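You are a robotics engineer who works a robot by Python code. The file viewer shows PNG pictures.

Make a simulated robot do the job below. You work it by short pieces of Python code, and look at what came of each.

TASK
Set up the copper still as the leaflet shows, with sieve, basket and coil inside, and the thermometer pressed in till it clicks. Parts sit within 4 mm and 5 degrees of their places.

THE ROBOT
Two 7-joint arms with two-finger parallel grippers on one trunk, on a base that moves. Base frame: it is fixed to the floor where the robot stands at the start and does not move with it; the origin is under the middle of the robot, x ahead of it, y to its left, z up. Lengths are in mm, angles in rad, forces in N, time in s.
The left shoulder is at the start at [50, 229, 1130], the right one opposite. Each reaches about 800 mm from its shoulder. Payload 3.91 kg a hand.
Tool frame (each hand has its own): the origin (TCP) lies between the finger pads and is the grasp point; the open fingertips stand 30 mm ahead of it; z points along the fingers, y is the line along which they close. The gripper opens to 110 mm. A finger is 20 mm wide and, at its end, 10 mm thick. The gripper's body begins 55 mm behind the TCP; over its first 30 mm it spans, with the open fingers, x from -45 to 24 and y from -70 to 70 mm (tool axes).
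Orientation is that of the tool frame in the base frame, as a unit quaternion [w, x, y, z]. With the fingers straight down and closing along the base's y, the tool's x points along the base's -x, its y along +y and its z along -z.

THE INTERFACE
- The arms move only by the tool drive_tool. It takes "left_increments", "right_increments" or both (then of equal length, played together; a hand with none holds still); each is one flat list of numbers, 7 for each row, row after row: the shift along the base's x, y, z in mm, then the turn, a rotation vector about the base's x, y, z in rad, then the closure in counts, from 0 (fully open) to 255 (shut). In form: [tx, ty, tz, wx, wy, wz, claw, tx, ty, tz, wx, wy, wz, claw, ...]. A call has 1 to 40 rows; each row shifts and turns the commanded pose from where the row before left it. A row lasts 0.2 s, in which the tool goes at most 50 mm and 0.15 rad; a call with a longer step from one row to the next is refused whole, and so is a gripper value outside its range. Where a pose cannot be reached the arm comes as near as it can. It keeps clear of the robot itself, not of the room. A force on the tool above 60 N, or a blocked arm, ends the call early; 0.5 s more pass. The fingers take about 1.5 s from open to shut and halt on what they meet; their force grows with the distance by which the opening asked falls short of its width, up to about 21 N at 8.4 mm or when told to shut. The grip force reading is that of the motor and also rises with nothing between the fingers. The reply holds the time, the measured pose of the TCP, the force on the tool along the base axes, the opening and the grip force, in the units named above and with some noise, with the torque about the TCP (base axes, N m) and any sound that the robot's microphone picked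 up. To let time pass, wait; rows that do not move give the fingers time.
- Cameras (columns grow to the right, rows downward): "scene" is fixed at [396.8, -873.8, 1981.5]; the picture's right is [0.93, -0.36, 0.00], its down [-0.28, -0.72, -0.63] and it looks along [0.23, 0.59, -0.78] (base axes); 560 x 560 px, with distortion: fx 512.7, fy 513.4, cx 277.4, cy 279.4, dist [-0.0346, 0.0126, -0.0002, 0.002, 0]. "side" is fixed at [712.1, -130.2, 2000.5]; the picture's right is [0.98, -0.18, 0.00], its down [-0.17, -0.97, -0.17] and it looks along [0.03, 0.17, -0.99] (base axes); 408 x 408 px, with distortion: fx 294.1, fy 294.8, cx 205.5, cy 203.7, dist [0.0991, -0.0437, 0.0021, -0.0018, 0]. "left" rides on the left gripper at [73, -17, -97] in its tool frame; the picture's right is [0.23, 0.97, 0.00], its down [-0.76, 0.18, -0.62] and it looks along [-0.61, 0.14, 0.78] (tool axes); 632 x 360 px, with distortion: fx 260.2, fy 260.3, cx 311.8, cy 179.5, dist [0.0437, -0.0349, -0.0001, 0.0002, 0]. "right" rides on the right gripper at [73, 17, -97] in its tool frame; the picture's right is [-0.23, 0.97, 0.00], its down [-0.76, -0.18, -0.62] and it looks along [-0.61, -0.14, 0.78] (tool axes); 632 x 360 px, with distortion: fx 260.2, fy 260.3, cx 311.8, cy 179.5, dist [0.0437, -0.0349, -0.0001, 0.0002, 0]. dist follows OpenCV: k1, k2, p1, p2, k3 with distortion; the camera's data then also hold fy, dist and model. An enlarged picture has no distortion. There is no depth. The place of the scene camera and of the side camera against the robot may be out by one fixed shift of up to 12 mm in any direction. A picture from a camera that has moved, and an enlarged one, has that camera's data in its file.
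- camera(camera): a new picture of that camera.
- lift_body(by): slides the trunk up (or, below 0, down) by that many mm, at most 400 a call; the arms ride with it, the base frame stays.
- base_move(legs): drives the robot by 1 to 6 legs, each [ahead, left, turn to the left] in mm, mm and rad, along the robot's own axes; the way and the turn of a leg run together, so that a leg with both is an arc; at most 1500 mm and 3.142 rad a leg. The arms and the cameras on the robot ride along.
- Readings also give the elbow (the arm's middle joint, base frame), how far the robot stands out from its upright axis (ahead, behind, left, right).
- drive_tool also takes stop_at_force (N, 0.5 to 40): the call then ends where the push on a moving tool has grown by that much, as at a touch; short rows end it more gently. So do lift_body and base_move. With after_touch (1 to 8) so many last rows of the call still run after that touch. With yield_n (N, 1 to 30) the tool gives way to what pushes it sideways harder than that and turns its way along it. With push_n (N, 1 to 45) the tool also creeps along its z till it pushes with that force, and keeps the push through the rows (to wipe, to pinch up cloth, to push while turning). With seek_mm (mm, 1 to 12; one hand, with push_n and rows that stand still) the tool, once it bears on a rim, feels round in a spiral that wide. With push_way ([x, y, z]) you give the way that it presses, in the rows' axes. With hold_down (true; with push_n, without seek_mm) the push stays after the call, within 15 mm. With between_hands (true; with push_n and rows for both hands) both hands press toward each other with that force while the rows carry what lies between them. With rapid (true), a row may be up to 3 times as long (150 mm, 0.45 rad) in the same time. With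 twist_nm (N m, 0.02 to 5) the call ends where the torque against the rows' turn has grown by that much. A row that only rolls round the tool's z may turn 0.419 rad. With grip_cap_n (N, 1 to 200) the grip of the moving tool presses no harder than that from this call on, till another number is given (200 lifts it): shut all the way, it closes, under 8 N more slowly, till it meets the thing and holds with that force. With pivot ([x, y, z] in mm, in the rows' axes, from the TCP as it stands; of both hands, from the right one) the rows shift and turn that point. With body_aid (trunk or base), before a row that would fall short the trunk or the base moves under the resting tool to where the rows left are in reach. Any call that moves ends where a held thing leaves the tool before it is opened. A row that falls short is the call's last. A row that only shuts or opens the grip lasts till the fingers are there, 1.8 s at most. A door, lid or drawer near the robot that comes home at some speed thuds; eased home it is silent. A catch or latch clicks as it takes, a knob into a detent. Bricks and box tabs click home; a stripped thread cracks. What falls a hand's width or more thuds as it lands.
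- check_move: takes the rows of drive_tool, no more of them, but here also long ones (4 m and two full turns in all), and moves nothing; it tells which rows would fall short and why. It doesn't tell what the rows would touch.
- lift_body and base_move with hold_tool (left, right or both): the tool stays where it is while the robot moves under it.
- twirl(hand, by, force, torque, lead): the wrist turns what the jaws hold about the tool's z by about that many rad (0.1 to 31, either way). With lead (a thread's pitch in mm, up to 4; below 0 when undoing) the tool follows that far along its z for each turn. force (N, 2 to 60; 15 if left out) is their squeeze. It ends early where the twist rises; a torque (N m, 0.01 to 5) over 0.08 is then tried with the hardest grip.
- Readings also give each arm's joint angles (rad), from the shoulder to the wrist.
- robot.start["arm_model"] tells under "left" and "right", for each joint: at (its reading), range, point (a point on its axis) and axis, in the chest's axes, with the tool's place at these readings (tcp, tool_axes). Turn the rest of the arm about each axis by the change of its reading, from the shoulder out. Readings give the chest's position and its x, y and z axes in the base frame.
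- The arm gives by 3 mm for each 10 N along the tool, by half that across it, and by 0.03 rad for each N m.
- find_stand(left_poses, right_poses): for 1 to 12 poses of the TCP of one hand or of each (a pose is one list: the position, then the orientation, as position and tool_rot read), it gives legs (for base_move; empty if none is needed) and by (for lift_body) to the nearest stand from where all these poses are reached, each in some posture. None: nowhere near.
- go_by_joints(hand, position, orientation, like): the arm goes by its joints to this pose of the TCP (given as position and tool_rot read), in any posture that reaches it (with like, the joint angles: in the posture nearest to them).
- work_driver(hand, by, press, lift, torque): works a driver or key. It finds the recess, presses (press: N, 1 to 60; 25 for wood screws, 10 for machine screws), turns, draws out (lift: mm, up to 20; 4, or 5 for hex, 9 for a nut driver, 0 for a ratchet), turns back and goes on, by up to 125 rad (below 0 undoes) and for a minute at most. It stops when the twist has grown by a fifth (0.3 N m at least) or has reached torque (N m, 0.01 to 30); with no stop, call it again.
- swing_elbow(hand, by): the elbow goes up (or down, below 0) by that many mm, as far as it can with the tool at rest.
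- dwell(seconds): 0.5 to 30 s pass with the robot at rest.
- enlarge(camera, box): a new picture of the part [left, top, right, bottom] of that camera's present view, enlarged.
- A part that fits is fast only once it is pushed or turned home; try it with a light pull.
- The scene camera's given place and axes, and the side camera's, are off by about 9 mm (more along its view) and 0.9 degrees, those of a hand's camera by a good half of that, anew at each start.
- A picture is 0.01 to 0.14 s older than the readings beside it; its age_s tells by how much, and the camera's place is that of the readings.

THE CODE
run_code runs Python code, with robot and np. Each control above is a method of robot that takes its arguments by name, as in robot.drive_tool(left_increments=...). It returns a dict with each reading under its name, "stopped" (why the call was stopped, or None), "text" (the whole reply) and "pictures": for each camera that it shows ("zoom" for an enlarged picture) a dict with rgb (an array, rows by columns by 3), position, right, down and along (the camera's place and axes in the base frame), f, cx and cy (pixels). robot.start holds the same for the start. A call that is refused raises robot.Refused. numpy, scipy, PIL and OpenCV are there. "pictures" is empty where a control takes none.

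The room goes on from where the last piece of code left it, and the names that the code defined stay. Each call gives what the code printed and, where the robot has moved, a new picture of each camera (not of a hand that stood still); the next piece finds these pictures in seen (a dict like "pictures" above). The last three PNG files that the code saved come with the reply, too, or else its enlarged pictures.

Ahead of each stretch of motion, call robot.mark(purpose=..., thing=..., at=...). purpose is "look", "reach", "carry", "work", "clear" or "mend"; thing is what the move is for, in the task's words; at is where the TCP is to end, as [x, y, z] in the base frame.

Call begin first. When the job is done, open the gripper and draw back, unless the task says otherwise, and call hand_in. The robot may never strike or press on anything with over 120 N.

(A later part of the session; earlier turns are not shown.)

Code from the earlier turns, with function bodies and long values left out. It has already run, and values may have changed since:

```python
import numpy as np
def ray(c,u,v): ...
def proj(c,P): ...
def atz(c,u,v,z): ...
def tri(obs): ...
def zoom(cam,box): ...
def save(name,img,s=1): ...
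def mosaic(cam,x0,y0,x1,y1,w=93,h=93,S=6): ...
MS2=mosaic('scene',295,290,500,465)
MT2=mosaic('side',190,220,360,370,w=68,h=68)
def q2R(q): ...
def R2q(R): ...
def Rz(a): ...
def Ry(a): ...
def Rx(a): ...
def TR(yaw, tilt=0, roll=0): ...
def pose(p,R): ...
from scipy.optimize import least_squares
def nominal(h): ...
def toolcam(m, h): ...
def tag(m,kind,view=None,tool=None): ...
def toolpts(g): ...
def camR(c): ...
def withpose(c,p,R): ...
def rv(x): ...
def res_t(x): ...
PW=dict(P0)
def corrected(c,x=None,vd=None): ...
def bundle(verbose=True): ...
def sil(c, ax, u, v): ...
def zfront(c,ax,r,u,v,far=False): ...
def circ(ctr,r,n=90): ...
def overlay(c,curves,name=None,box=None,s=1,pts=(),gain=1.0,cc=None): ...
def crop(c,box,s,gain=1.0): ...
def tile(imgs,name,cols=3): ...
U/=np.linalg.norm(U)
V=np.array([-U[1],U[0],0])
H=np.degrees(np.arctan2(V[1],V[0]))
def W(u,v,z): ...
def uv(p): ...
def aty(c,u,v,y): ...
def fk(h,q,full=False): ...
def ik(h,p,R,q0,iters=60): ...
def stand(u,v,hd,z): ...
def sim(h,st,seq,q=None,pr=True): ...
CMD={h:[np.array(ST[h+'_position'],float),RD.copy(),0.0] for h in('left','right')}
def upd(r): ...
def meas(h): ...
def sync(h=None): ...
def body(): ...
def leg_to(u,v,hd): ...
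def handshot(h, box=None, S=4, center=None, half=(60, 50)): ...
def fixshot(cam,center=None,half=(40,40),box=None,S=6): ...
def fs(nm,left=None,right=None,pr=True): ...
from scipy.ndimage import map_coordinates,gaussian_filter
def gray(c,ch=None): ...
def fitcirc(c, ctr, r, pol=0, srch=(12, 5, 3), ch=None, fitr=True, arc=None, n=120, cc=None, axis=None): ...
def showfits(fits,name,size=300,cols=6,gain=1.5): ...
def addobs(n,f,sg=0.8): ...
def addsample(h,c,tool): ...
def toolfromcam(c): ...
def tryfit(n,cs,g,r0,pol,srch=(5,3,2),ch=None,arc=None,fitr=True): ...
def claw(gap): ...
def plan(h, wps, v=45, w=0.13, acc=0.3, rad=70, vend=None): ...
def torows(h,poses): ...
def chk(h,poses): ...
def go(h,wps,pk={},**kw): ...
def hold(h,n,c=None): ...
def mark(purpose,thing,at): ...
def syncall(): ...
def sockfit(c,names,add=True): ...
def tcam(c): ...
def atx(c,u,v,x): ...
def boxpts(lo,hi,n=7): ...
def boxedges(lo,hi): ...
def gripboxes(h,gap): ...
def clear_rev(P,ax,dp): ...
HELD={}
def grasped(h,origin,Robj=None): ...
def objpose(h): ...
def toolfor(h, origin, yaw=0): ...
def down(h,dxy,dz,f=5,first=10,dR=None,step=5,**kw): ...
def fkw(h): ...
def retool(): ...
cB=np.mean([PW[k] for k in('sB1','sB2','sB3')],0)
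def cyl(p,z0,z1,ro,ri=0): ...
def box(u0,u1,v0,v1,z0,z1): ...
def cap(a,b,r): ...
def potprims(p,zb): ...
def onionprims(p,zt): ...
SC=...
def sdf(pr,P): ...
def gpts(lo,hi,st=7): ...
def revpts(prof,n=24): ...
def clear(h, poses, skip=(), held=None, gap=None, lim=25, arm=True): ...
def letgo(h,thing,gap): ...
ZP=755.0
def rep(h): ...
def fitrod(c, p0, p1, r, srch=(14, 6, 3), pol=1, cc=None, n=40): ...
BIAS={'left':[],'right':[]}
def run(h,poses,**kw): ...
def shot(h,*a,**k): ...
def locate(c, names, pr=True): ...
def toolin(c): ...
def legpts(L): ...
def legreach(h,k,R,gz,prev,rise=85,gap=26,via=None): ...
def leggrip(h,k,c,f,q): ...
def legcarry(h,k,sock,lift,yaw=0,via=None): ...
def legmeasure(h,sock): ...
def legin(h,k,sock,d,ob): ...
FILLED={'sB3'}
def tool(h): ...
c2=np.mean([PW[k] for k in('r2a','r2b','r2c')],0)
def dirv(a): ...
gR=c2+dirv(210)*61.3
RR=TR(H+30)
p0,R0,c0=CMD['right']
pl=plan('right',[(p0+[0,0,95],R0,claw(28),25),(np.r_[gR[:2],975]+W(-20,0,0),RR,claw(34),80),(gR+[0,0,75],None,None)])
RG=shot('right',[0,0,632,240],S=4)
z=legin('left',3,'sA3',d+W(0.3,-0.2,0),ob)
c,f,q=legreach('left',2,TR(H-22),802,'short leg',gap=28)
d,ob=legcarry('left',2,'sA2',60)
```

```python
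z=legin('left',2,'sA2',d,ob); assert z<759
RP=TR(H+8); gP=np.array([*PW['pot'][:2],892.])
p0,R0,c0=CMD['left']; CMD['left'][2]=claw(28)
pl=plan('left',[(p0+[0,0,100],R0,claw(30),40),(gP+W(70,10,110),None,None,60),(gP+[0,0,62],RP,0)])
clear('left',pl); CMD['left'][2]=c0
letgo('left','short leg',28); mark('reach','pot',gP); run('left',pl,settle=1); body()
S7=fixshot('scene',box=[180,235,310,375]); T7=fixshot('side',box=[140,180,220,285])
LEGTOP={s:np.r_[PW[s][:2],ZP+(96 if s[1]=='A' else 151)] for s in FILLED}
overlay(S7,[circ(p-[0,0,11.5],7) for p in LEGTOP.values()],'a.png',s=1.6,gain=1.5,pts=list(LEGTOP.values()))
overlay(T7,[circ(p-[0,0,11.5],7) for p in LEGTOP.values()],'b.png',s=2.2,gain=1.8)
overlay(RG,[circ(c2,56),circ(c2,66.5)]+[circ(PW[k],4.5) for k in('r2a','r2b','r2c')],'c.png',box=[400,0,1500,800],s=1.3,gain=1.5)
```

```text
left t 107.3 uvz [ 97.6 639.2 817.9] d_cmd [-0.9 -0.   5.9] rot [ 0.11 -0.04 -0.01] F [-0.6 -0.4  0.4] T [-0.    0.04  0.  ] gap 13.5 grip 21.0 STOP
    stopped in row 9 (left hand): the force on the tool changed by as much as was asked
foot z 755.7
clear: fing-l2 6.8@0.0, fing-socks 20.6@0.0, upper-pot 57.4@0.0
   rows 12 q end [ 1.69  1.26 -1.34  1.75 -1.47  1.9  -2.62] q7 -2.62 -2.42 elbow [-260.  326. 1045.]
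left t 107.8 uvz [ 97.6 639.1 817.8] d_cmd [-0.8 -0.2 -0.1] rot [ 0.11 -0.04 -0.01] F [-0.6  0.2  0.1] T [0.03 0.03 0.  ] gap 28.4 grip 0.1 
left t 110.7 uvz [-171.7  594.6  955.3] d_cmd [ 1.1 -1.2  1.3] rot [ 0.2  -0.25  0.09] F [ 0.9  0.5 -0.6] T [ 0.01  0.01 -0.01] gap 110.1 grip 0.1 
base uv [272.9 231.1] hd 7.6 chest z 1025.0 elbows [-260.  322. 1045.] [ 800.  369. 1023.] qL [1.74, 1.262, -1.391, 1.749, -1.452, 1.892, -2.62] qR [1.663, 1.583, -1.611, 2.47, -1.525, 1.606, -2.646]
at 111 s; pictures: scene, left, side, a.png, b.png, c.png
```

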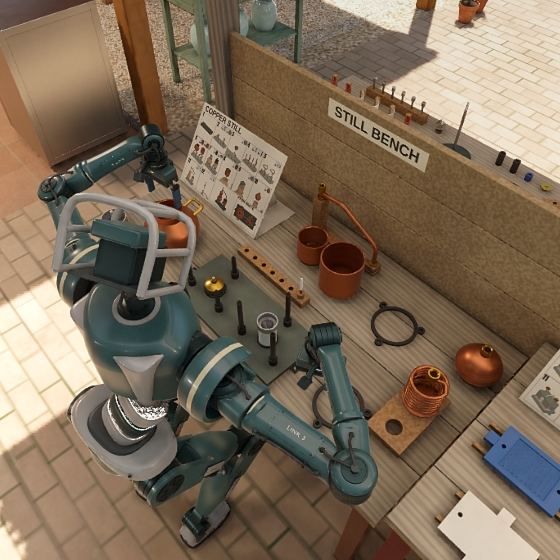

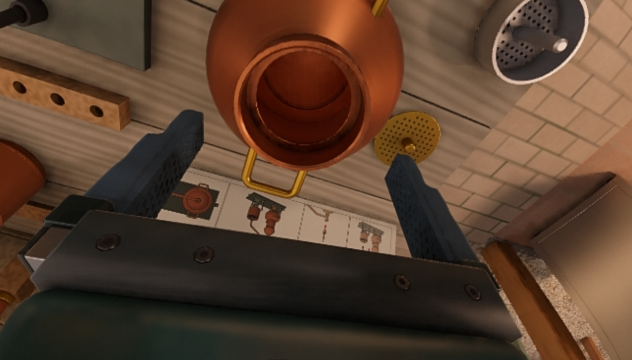

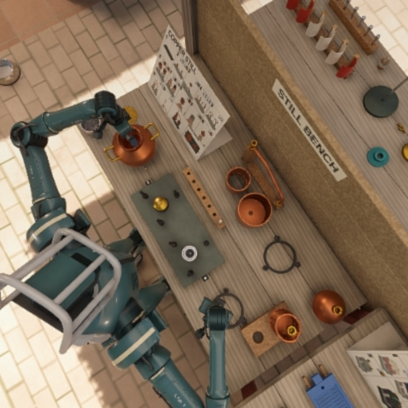

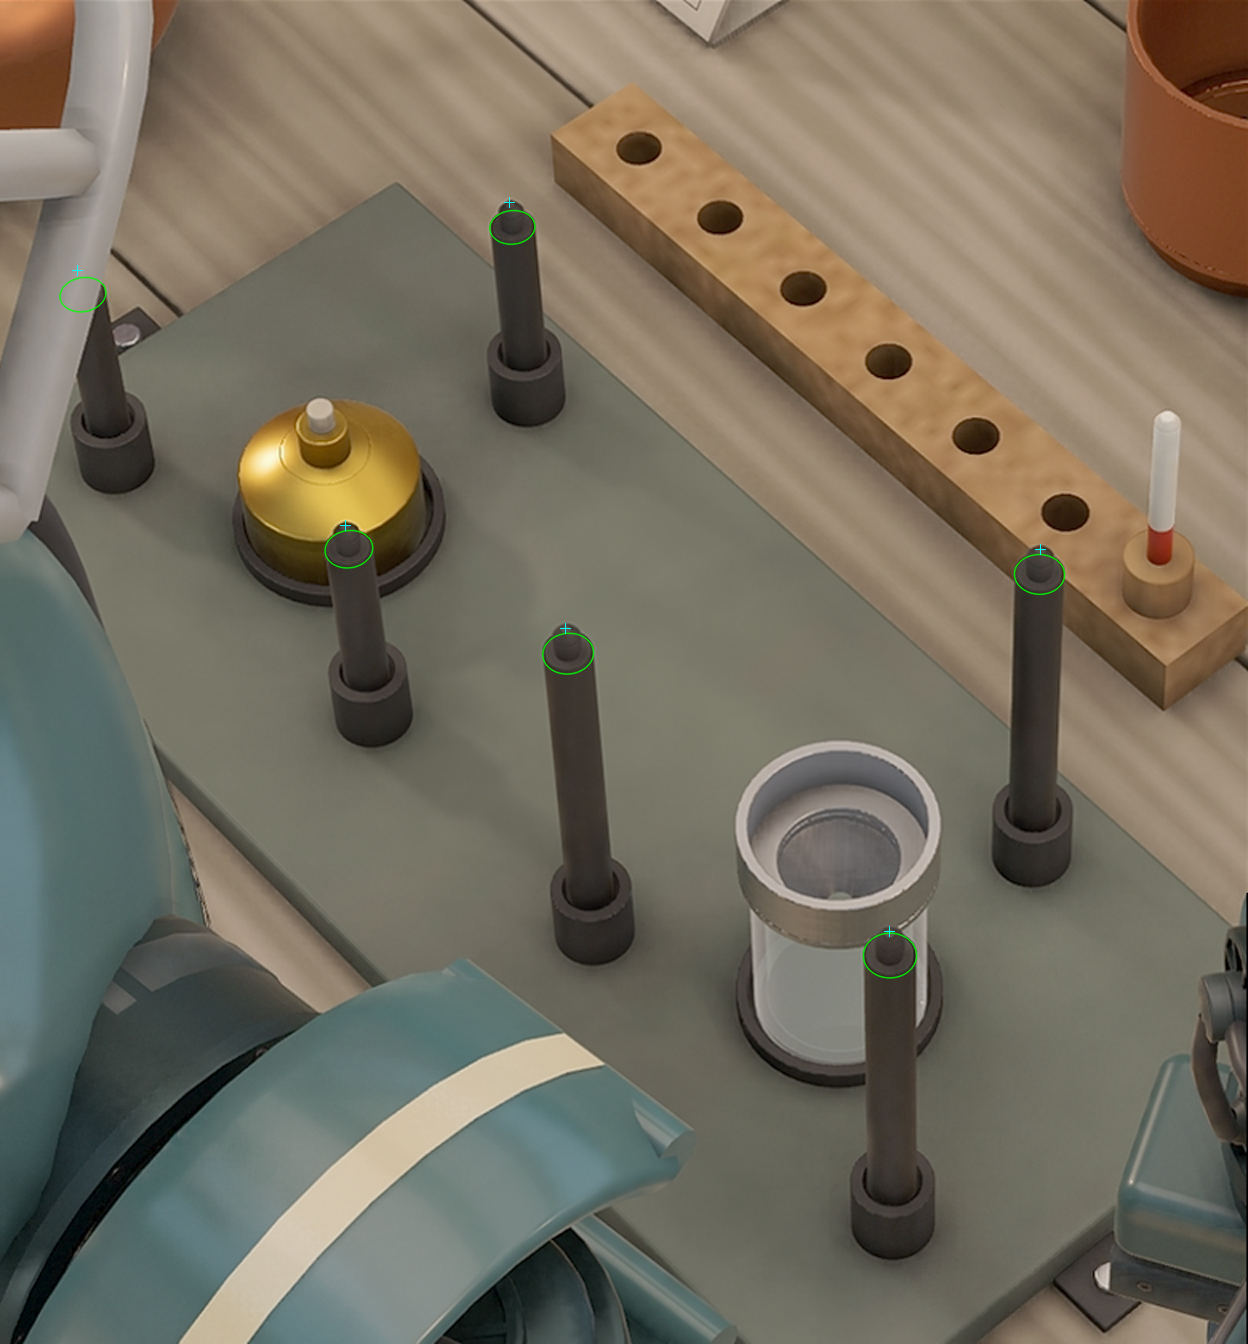

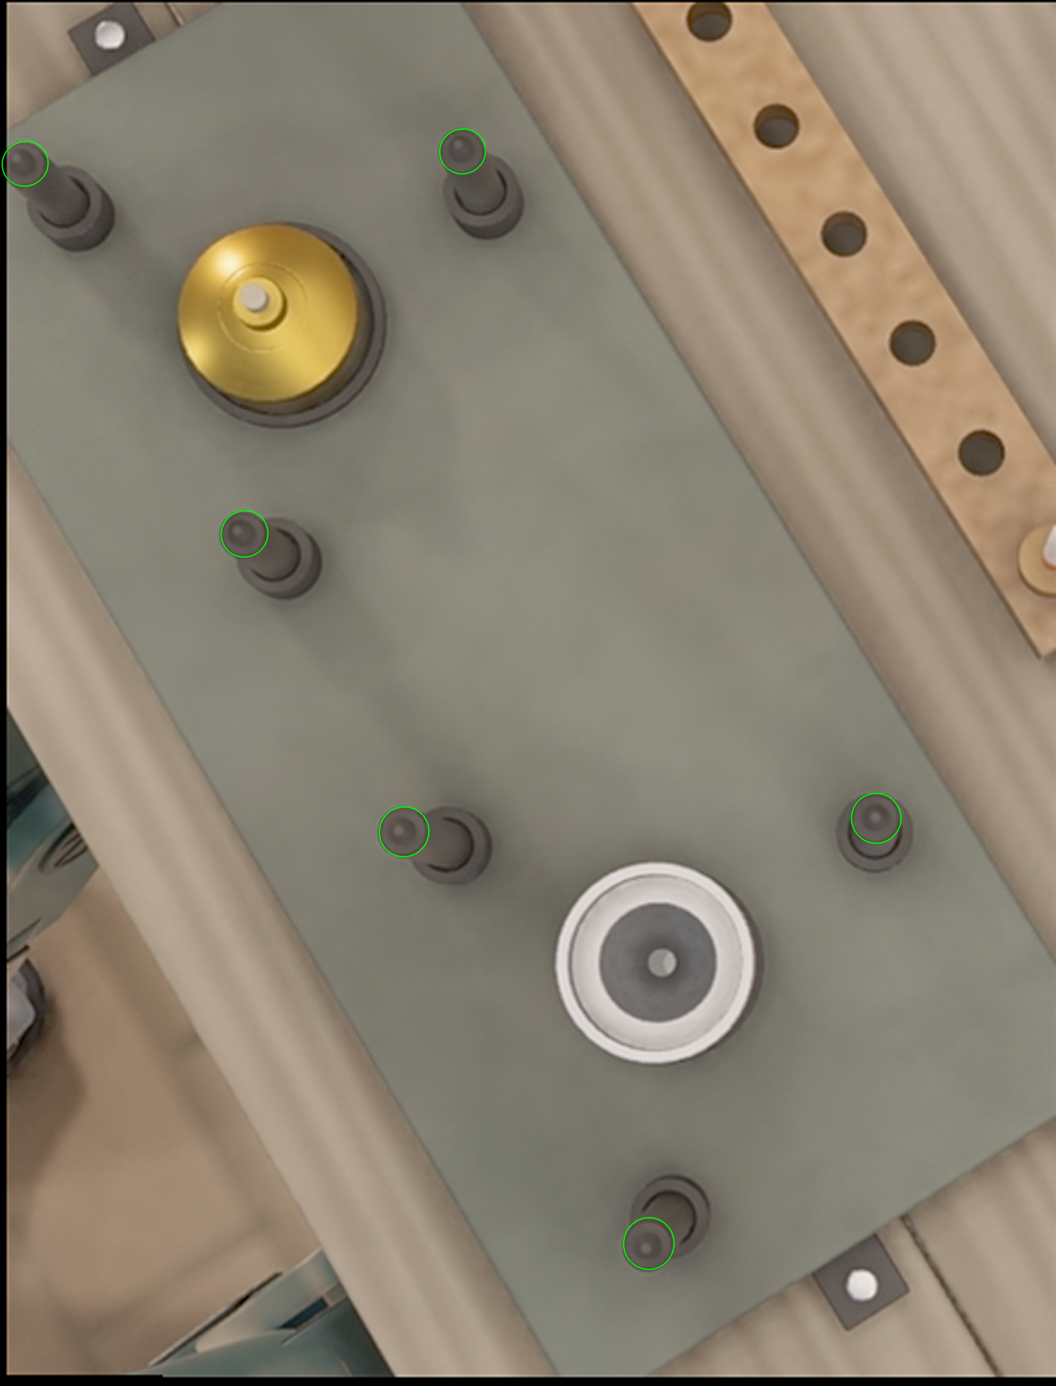

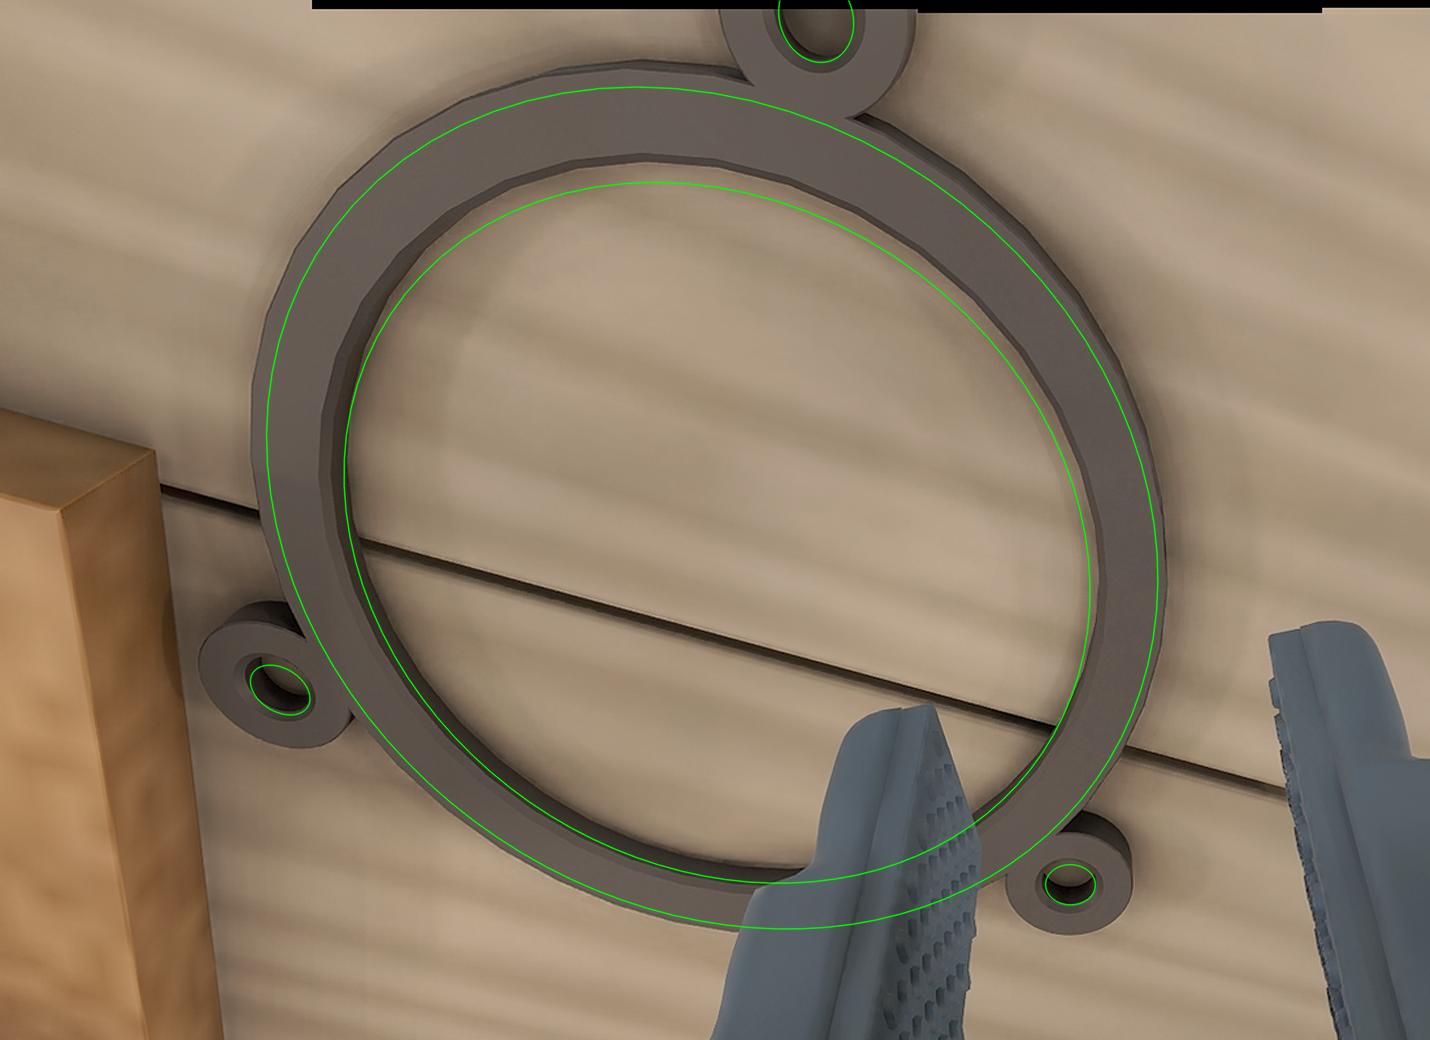

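```python
fits=[]
RG2=shot('right',[100,0,380,220],S=5)
for k in('r2a','r2b'): tryfit(k,(RG2,),np.r_[PW[k][:2],747.5],11.5,1,srch=(10,5,2),arc=[(80,280)])
tryfit('out',(RG2,),np.r_[c2[:2],747.5],68,1,srch=(12,5,2),arc=[(90,270)])
tryfit('inb',(RG2,),np.r_[c2[:2],740],57.5,-1,srch=(12,5,2),arc=[(90,270)])
for c in (MS2,MT2):
    tryfit('out',(c,),np.r_[c2[:2],747.5],68,1,srch=(6,4,2),arc=[(90,270)])
showfits(fits,'a.png',600,3)
print(uv(c2),uv(RG2['tool'][0]))
```

```text
r2a right R110.7 [541.11 608.03 747.5 ] 11.43 1.0
r2b right R110.7 [673.64 607.75 747.5 ] 11.4 1.0
out right R110.7 [607.16 569.53 747.5 ] 67.58 0.53
inb right R110.7 [607.46 570.14 740.  ] 57.29 0.75
out scene None [607.94 570.55 747.5 ] 68.13 0.83
out side None [607.46 570.95 747.5 ] 68.1 0.75
[607.15 571.26 745.8 ] [554.78 541.67 845.29]
at 111 s; pictures: a.png
```

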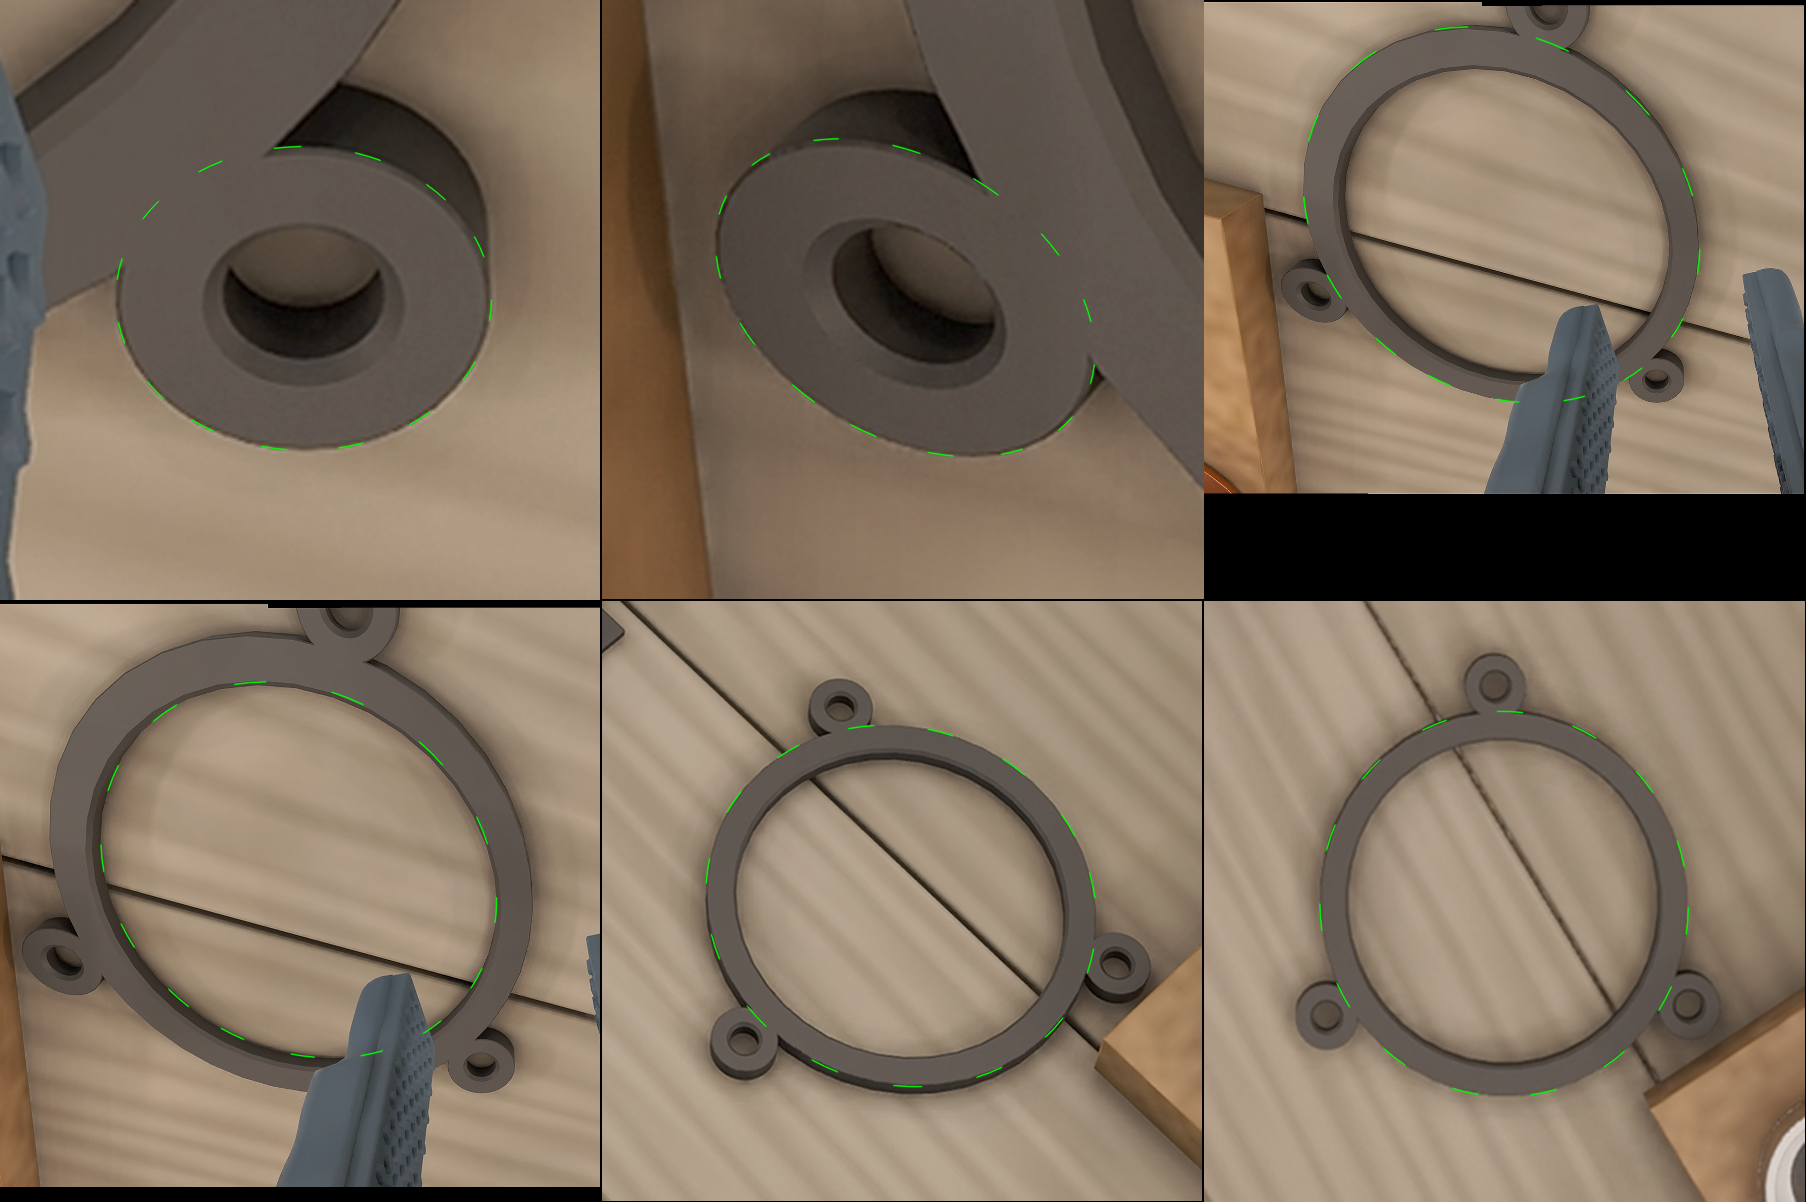

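```python
c2=W(607.4,570.4,740); gR=c2+dirv(210)*62.6; gR[2]=770.6
mark('reach','ring',gR)
tp=tool('right')[0]; b=(tp-CMD['right'][0])*0.4
pl=plan('right',[(gR-b+[0,0,6],RR,claw(26))],v=28); pl+=[(gR-b+[0,0,2],RR,claw(26)),(gR-b,RR,claw(26))]
run('right',pl,settle=2)
RG3=shot('right',[60,0,420,220],S=4); fits=[]
for k,a in(('r2a',150),('r2b',30)): tryfit(k,(RG3,),c2+dirv(a)*77+[0,0,6.3],11.5,1,srch=(12,5,2),arc=[(80,280)])
overlay(RG3,[circ(c2+[0,0,6.3],68),circ(c2,57.5)],'a.png',gain=1.5)
```

```text
right t 112.6 uvz [553.6 540.7 771.4] d_cmd [0.7 2.1 0.6] rot [-0.46 -0.04 -0.01] F [-0.7 -0.3  0.1] T [ 0.04  0.02 -0.01] gap 26.0 grip 0.1 
r2a right R112.6 [540.72 608.9  746.3 ] 11.5 0.0
r2b right R112.6 [675.   609.75 746.3 ] 11.55 0.95
at 113 s; pictures: scene, right, side, a.png
```

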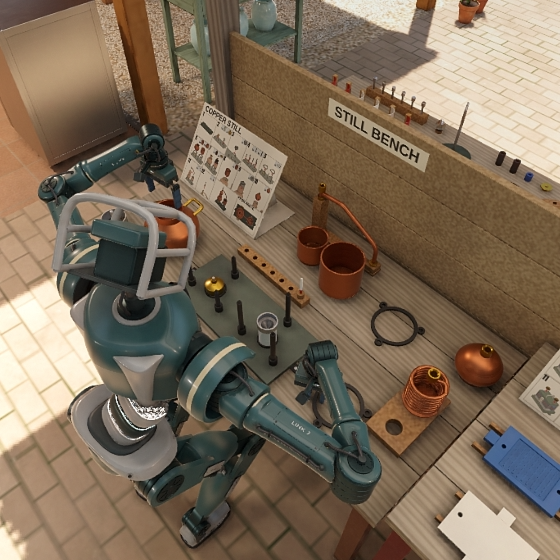

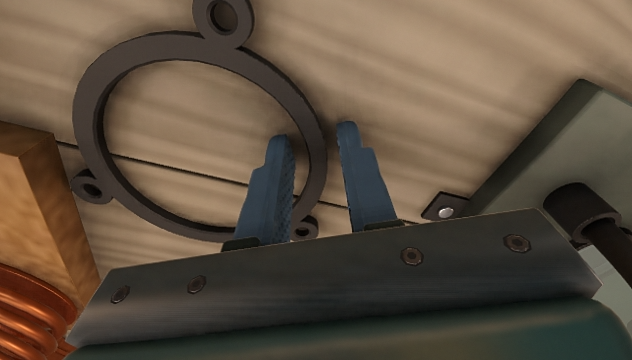

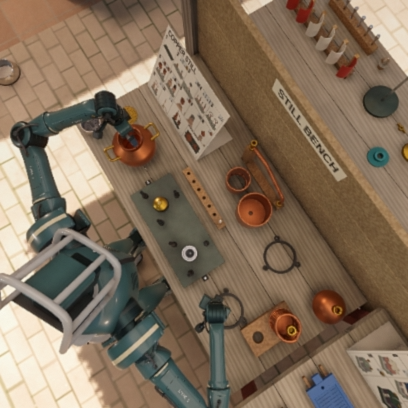

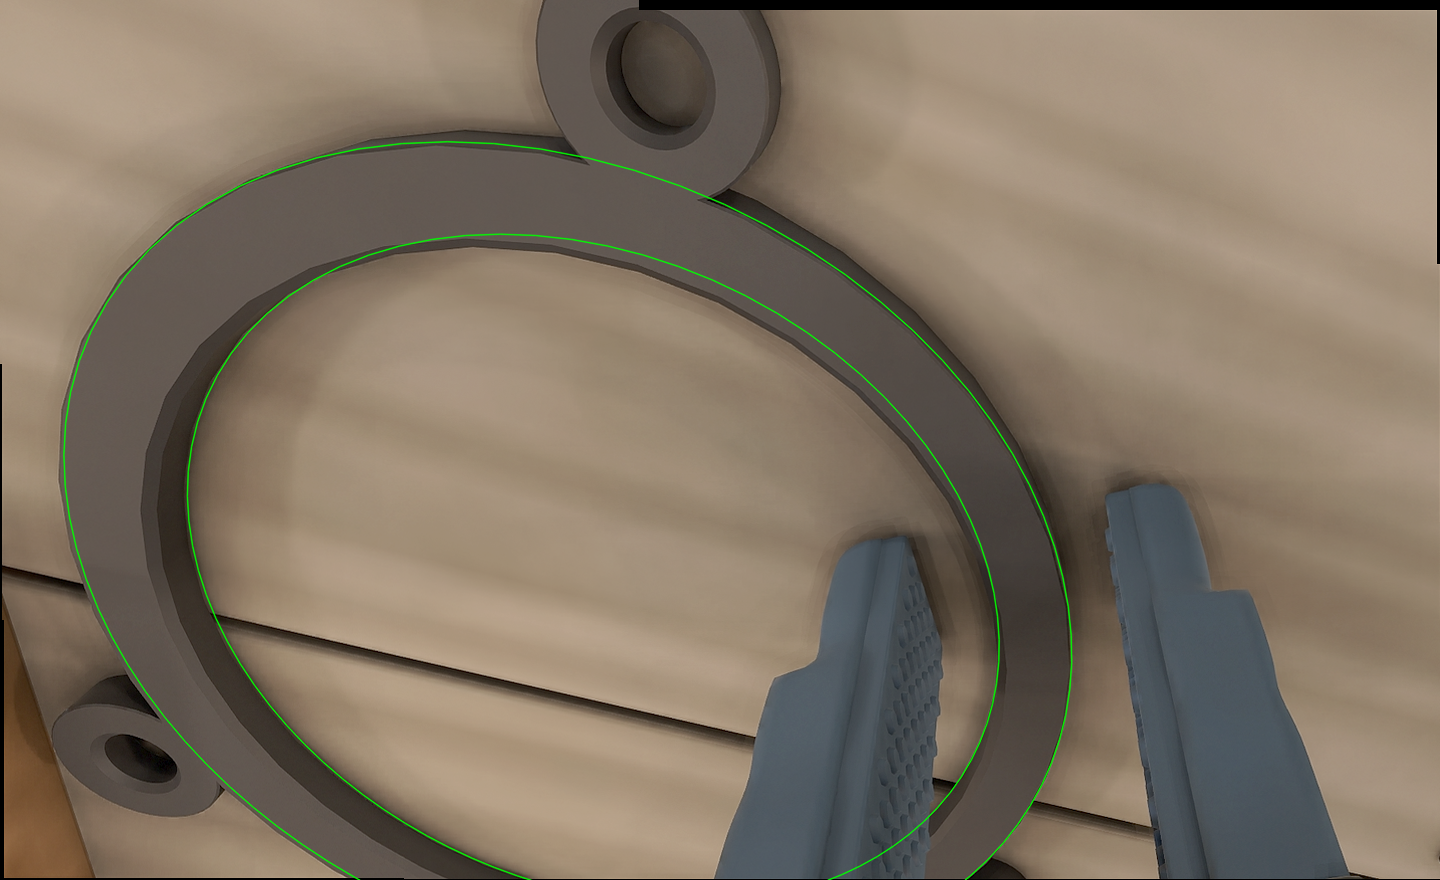

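```python
def fitrigid(views,circles,p,R,sp=(3,3,3),sr=(0.05,0.05,0.05),srch=(14,7,3),piv=None,ch=None,n=100,pr=True):
    # views: list of (picture, camera); circles: (centre in the thing's frame, radius, polarity, arcs seen from the camera or None)
    piv=np.array(p if piv is None else piv,float); x=np.zeros(6); items=[]
    for c,cc in views:
        for ctr,r,pol,arc in circles:
            o=R.T@(np.array(cc['position'])-p)-np.array(ctr); a0=np.arctan2(o[1],o[0]); m=max(24,int(n*np.sqrt(r/50)))
            a=np.concatenate([a0+np.radians(np.linspace(lo,hi,max(6,int(m*(hi-lo)/360)))) for lo,hi in (arc or [(0,357)])])
            items.append((c,cc,np.array(ctr,float),r,pol,np.c_[np.cos(a),np.sin(a),0*a]))
    def T(x): Q=rv(x[3:]); return piv+Q@(p-piv)+x[:3],Q@R
    def prj(x,it,dr=0,dt=0):
        c,cc,ctr,r,pol,D=it; pp,RR_=T(x); return proj(cc,pp+(ctr+D*(r+dr)+dt*np.c_[-D[:,1],D[:,0],0*D[:,0]])@RR_.T)
    for s_ in srch:
        M=[]
        for it in items:
            g=gray(it[0],ch); q=prj(x,it); Tt=prj(x,it,0,0.01)-q; Nn=np.c_[Tt[:,1],-Tt[:,0]]; Nn/=np.linalg.norm(Nn,axis=1)[:,None]; Nn*=np.sign(((prj(x,it,0.1)-q)*Nn).sum(1))[:,None]
            ts=np.arange(-s_,s_+0.01,0.25); S_=q[:,None,:]+Nn[:,None,:]*ts[None,:,None]; d=np.gradient(map_coordinates(g,[S_[...,1],S_[...,0]],order=1,mode='nearest'),axis=1)*4
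            d=np.abs(d) if it[4]==0 else d*it[4]; j=d.argmax(1); mag=d.max(1); E=q+Nn*ts[j][:,None]
            ok=(j>0)&(j<len(ts)-1)&(mag>0.7)&(E[:,0]>12)&(E[:,1]>14)&(E[:,0]<g.shape[1]-12)&(E[:,1]<g.shape[0]-12); M.append((E,Nn,ok))
        def f(y):
            e=np.concatenate([((prj(y,it)-E)*Nn).sum(1)[ok] for it,(E,Nn,ok) in zip(items,M)]); k=max(0.8,s_/5)
            return np.r_[np.sign(e)*k*np.sqrt(np.log1p((e/k)**2))/2,y[:3]/sp,y[3:]/sr]
        s=least_squares(f,x,x_scale=[1,1,1,.01,.01,.01]); x=s.x
    inl=[round(float((np.abs(((prj(x,it)-E)*Nn).sum(1))[ok]<1.5).sum()/len(ok)),2) for it,(E,Nn,ok) in zip(items,M)]
    if pr: print('fit shift',x[:3],'turn',np.degrees(x[3:]),'inl',inl)
    return T(x)
def curves(circles,p,R): return [p+circ(c[0],c[1])@R.T for c in circles]
def dashed(cs): return [cu[i:i+3] for cu in cs for i in range(0,87,5)]
def ringcircles(a0):
    cs=[([0,0,6.2],68,1,[(85,275)]),([0,0,0],57.3,-1,[(95,265)])]
    for a in (a0,a0+120,a0+240): cs+=[(dirv(a)*77+[0,0,6.2],11.5,1,[(95,265)]),(dirv(a)*77+[0,0,5],5,0,None)]
    return cs
p,R,cl=CMD['right']; p1=p-[0,0,0.7]
run('right',[(p1,R,cl),(p1,R,255)],grip_cap_n=200,check=False)
RG4=shot('right',[60,0,420,245],S=4); RC=ringcircles(30)
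pr_,Rr_=fitrigid([(RG4,corrected(RG4))],RC,c2,np.eye(3),sr=(0.003,0.003,0.05))
print(uv(pr_)); grasped('right',pr_,Rr_); H0=HELD['right']; SC.pop('ring2')
overlay(RG4,dashed(curves(RC,pr_,Rr_)),'b.png',gain=1.5)
RINGP=np.concatenate([revpts([(57,0),(68,0),(68,6)],48)]+[circ(dirv(a)*77,11.5,12) for a in(30,150,270)])
ZRB=ZP+139.5
pS,RS=toolfor('right',[*cB[:2],ZRB],-60); p0,R0,_=CMD['right']
pl=plan('right',[(p0+[0,0,70],R0,None,30),(p0+W(-40,15,215),None,None,60),(pS+W(25,0,62),RS,None,35),(pS+[0,0,22],None,None)],v=38,w=0.11)
clear('right',pl,held=RINGP,gap=11); print(chk('right',pl))
```

```text
right t 113.5 uvz [553.6 540.6 771.4] d_cmd [0.7 1.9 1.3] rot [-0.47  0.08 -0.16] F [-0.2  0.2 -0.7] T [-0.02  0.01 -0.03] gap 9.3 grip 20.8 
fit shift [ 0.7  -0.24  0.18] turn [-0.09 -0.2   0.16] inl [0.49, 0.22, 0.95, 0.43, 0.27, 0.43, 0.36, 0.97]
[607.88 570.97 740.18]
in tool [  0.36 -62.59  30.6 ]
clear: held-block 7.7@0.0, held-table 9.5@0.0, held-l6 10.7@1.0, held-l4 10.8@1.0, held-l5 10.9@1.0, fing-table 11.0@0.0
   rows 16 q end [ 1.9   0.49 -1.55  1.97 -1.23  1.61 -0.98] q7 -2.63 -0.98 elbow [ 586.  594. 1116.]
every row is in reach
at 114 s; pictures: scene, right, side, b.png
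```

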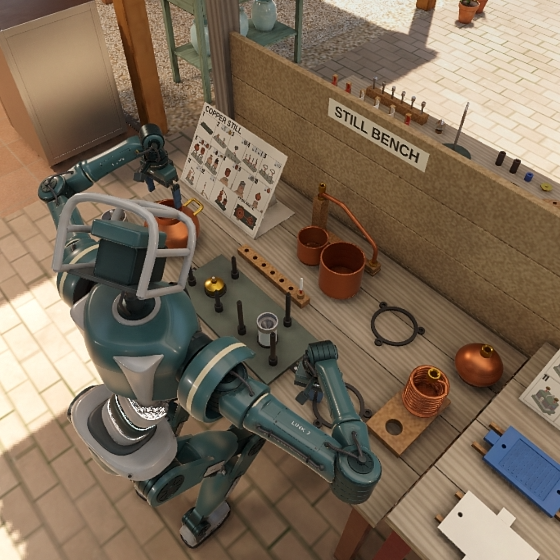

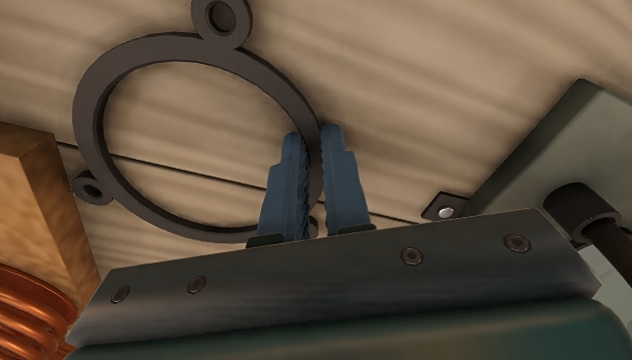

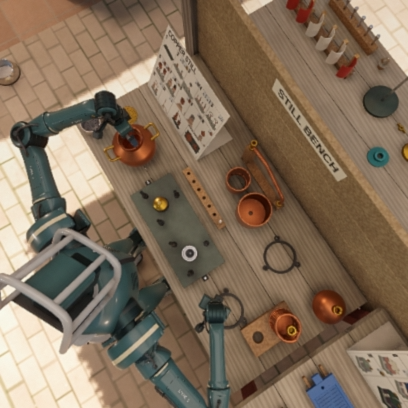

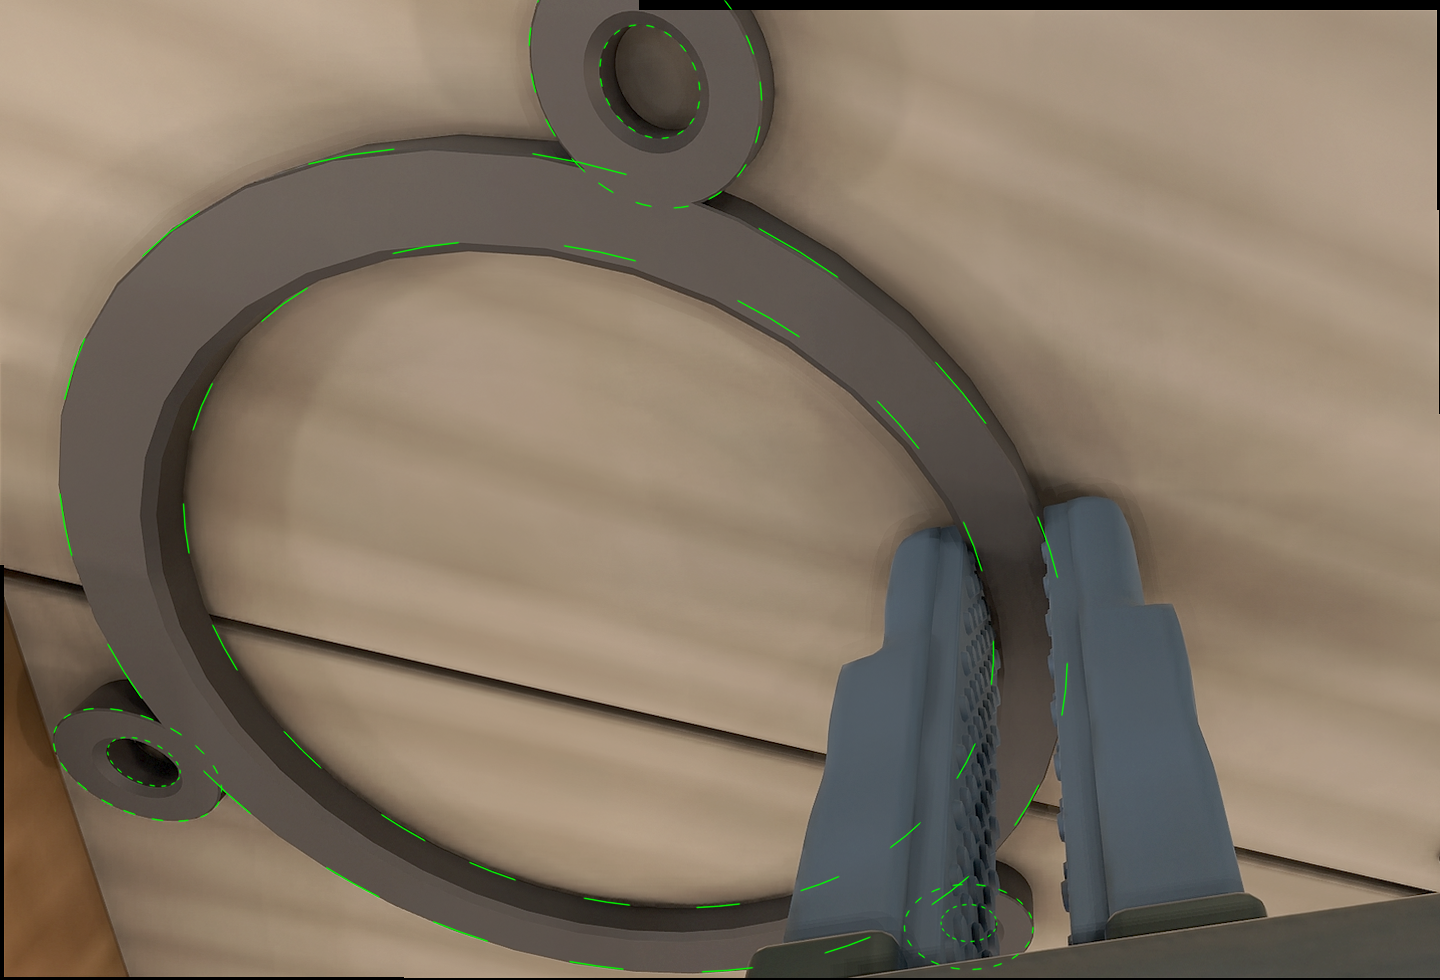

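```python
mark('carry','ring',pS)
p0,R0,_=CMD['right']
run('right',plan('right',[(p0+[0,0,55],None,None)],v=25),settle=2)
def ringinhand(h,circles,box,name='a.png',pivz=28):
    c=shot(h,box,S=4); cc=tcam(c)
    p,R=fitrigid([(c,cc)],circles,*HELD[h],sp=(1,0.5,0.7),sr=(0.1,0.03,0.03),srch=(30,14,7,3),piv=[0,0,pivz])
    HELD[h]=(p,R); print('in tool',p,'up axis',R[:,2]*100)
    if name: overlay(c,dashed(curves(circles,p,R)),name,gain=1.5,cc=cc)
    return c
c=ringinhand('right',RC,[60,0,420,245])
```

```text
right t 115.0 uvz [554.4 541.8 825.6] d_cmd [1.5 3.1 0.5] rot [-0.59  0.18 -0.01] F [-0.2  0.2 -2.6] T [-0.03  0.09 -0.02] gap 10.5 grip 21.0 
fit shift [0.84 0.64 1.18] turn [ 1.19  2.33 -1.35] inl [0.2, 0.2, 0.23, 0.27, 0.32, 0.4, 0.0, 0.2]
in tool [ -0.19 -61.98  30.49] up axis [ -3.34   2.98 -99.9 ]
at 115 s; pictures: scene, right, side, a.png
```

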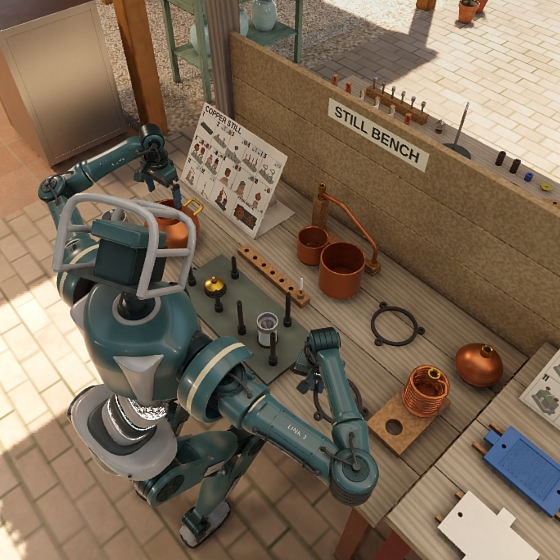

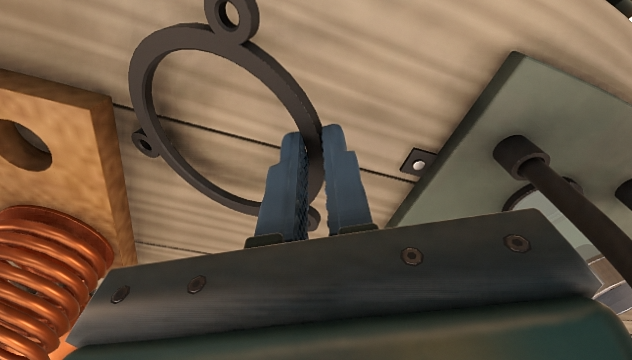

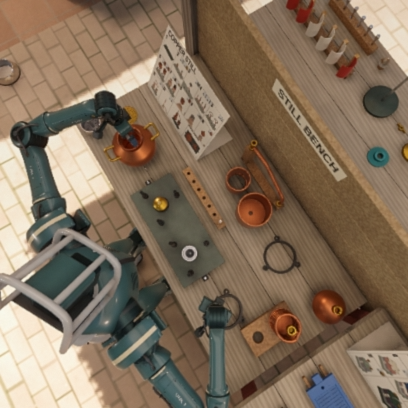

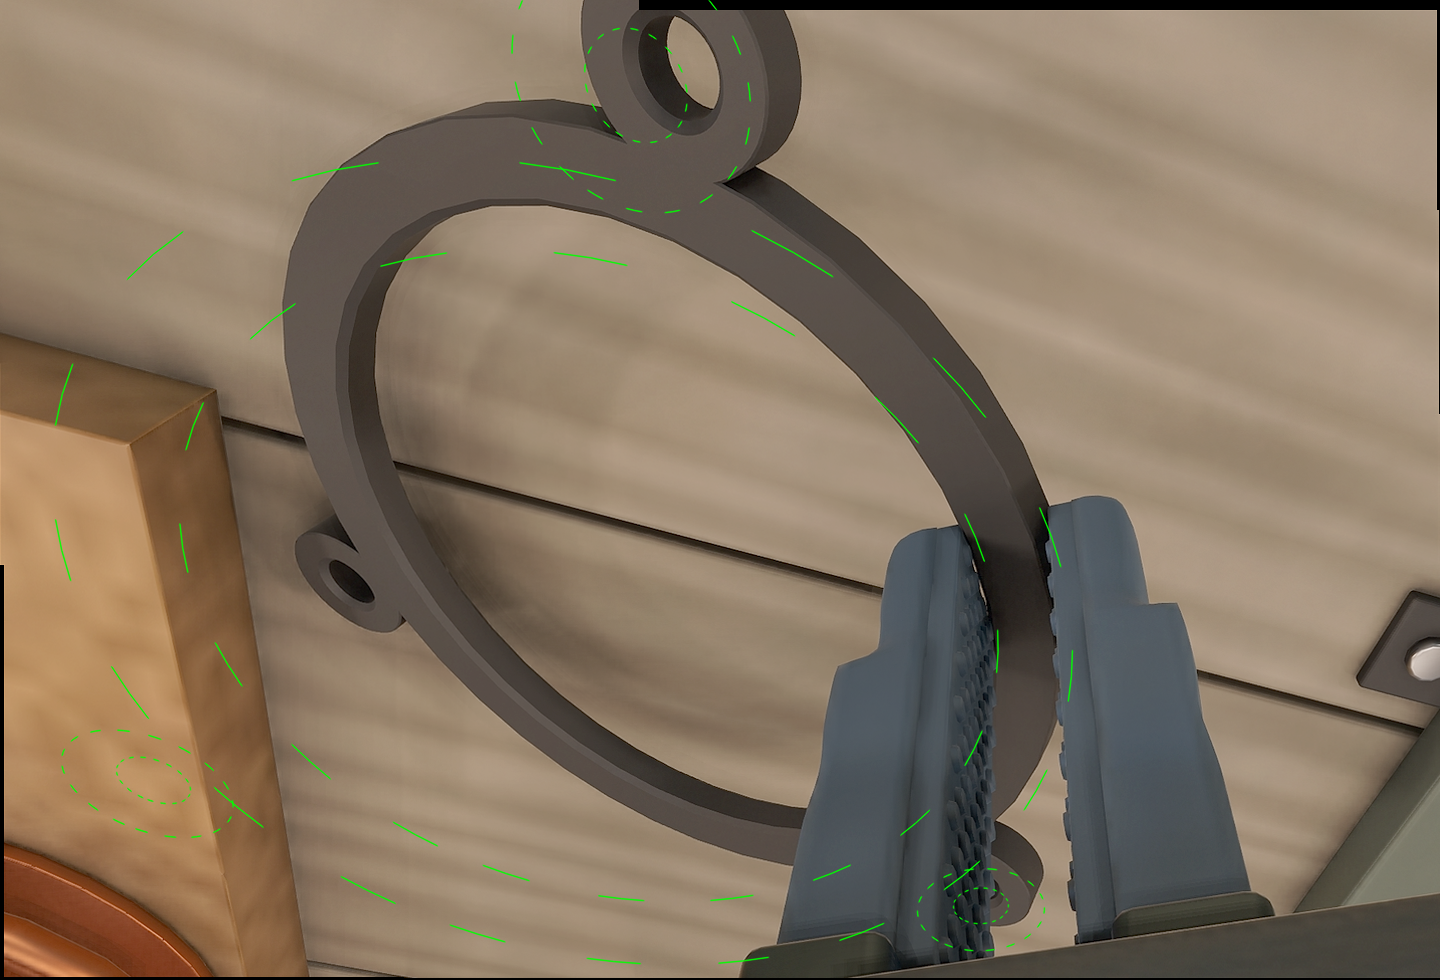

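```python
cc=tcam(c); piv=np.array([0,0,27.5])
def Tpiv(x,base): Q=rv(x[3:]); return piv+Q@(base[0]-piv)+x[:3],Q@base[1]
def eyefit(cc,obs,base):
    def res(x):
        p,R=Tpiv(x,base); return np.r_[np.concatenate([(proj(cc,p+R@(dirv(a)*77+[0,0,6]))[0]-px)/2 for a,px in obs]),x[:3]/[1,0.5,1.5],x[3:]/[1,0.05,0.05]]
    s=least_squares(res,np.zeros(6)); print(s.x[:3],np.degrees(s.x[3:]),s.fun.round(1)); return Tpiv(s.x,base)
b=eyefit(cc,[(270,(672,70)),(30,(349,583))],H0)
p,R=fitrigid([(c,cc)],RC,*b,sp=(1,0.5,1.5),sr=(0.1,0.03,0.03),srch=(14,7,3),piv=piv)
HELD['right']=(p,R); print(p,R[:,2],np.degrees(np.arccos(-R[2,2])))
overlay(c,dashed(curves(RC,p,R)),'a.png',gain=1.5,cc=cc)
po,Ro=objpose('right'); print('lowest',(po+RINGP@Ro.T)[:,2].min())
S8=fixshot('scene',center=[c2+[0,0,20]],half=(45,45)); overlay(S8,dashed(curves(RC,po,Ro)),'b.png',s=1.8,gain=1.4)
```

```text
[ 0.17 -0.03 -0.04] [-21.4    0.63  -0.16] [ 0.   0.   0.   0.   0.2 -0.1 -0.  -0.4  0.2 -0.1]
fit shift [-0.21 -0.41  1.62] turn [ 0.41 -0.37  0.02] inl [0.66, 0.2, 1.0, 0.63, 0.14, 0.37, 0.36, 0.93]
[  0.18 -57.77  54.4 ] [ 0.   -0.35 -0.94] 20.494672425083586
lowest 739.1760530907895
at 115 s; pictures: a.png, b.png
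```

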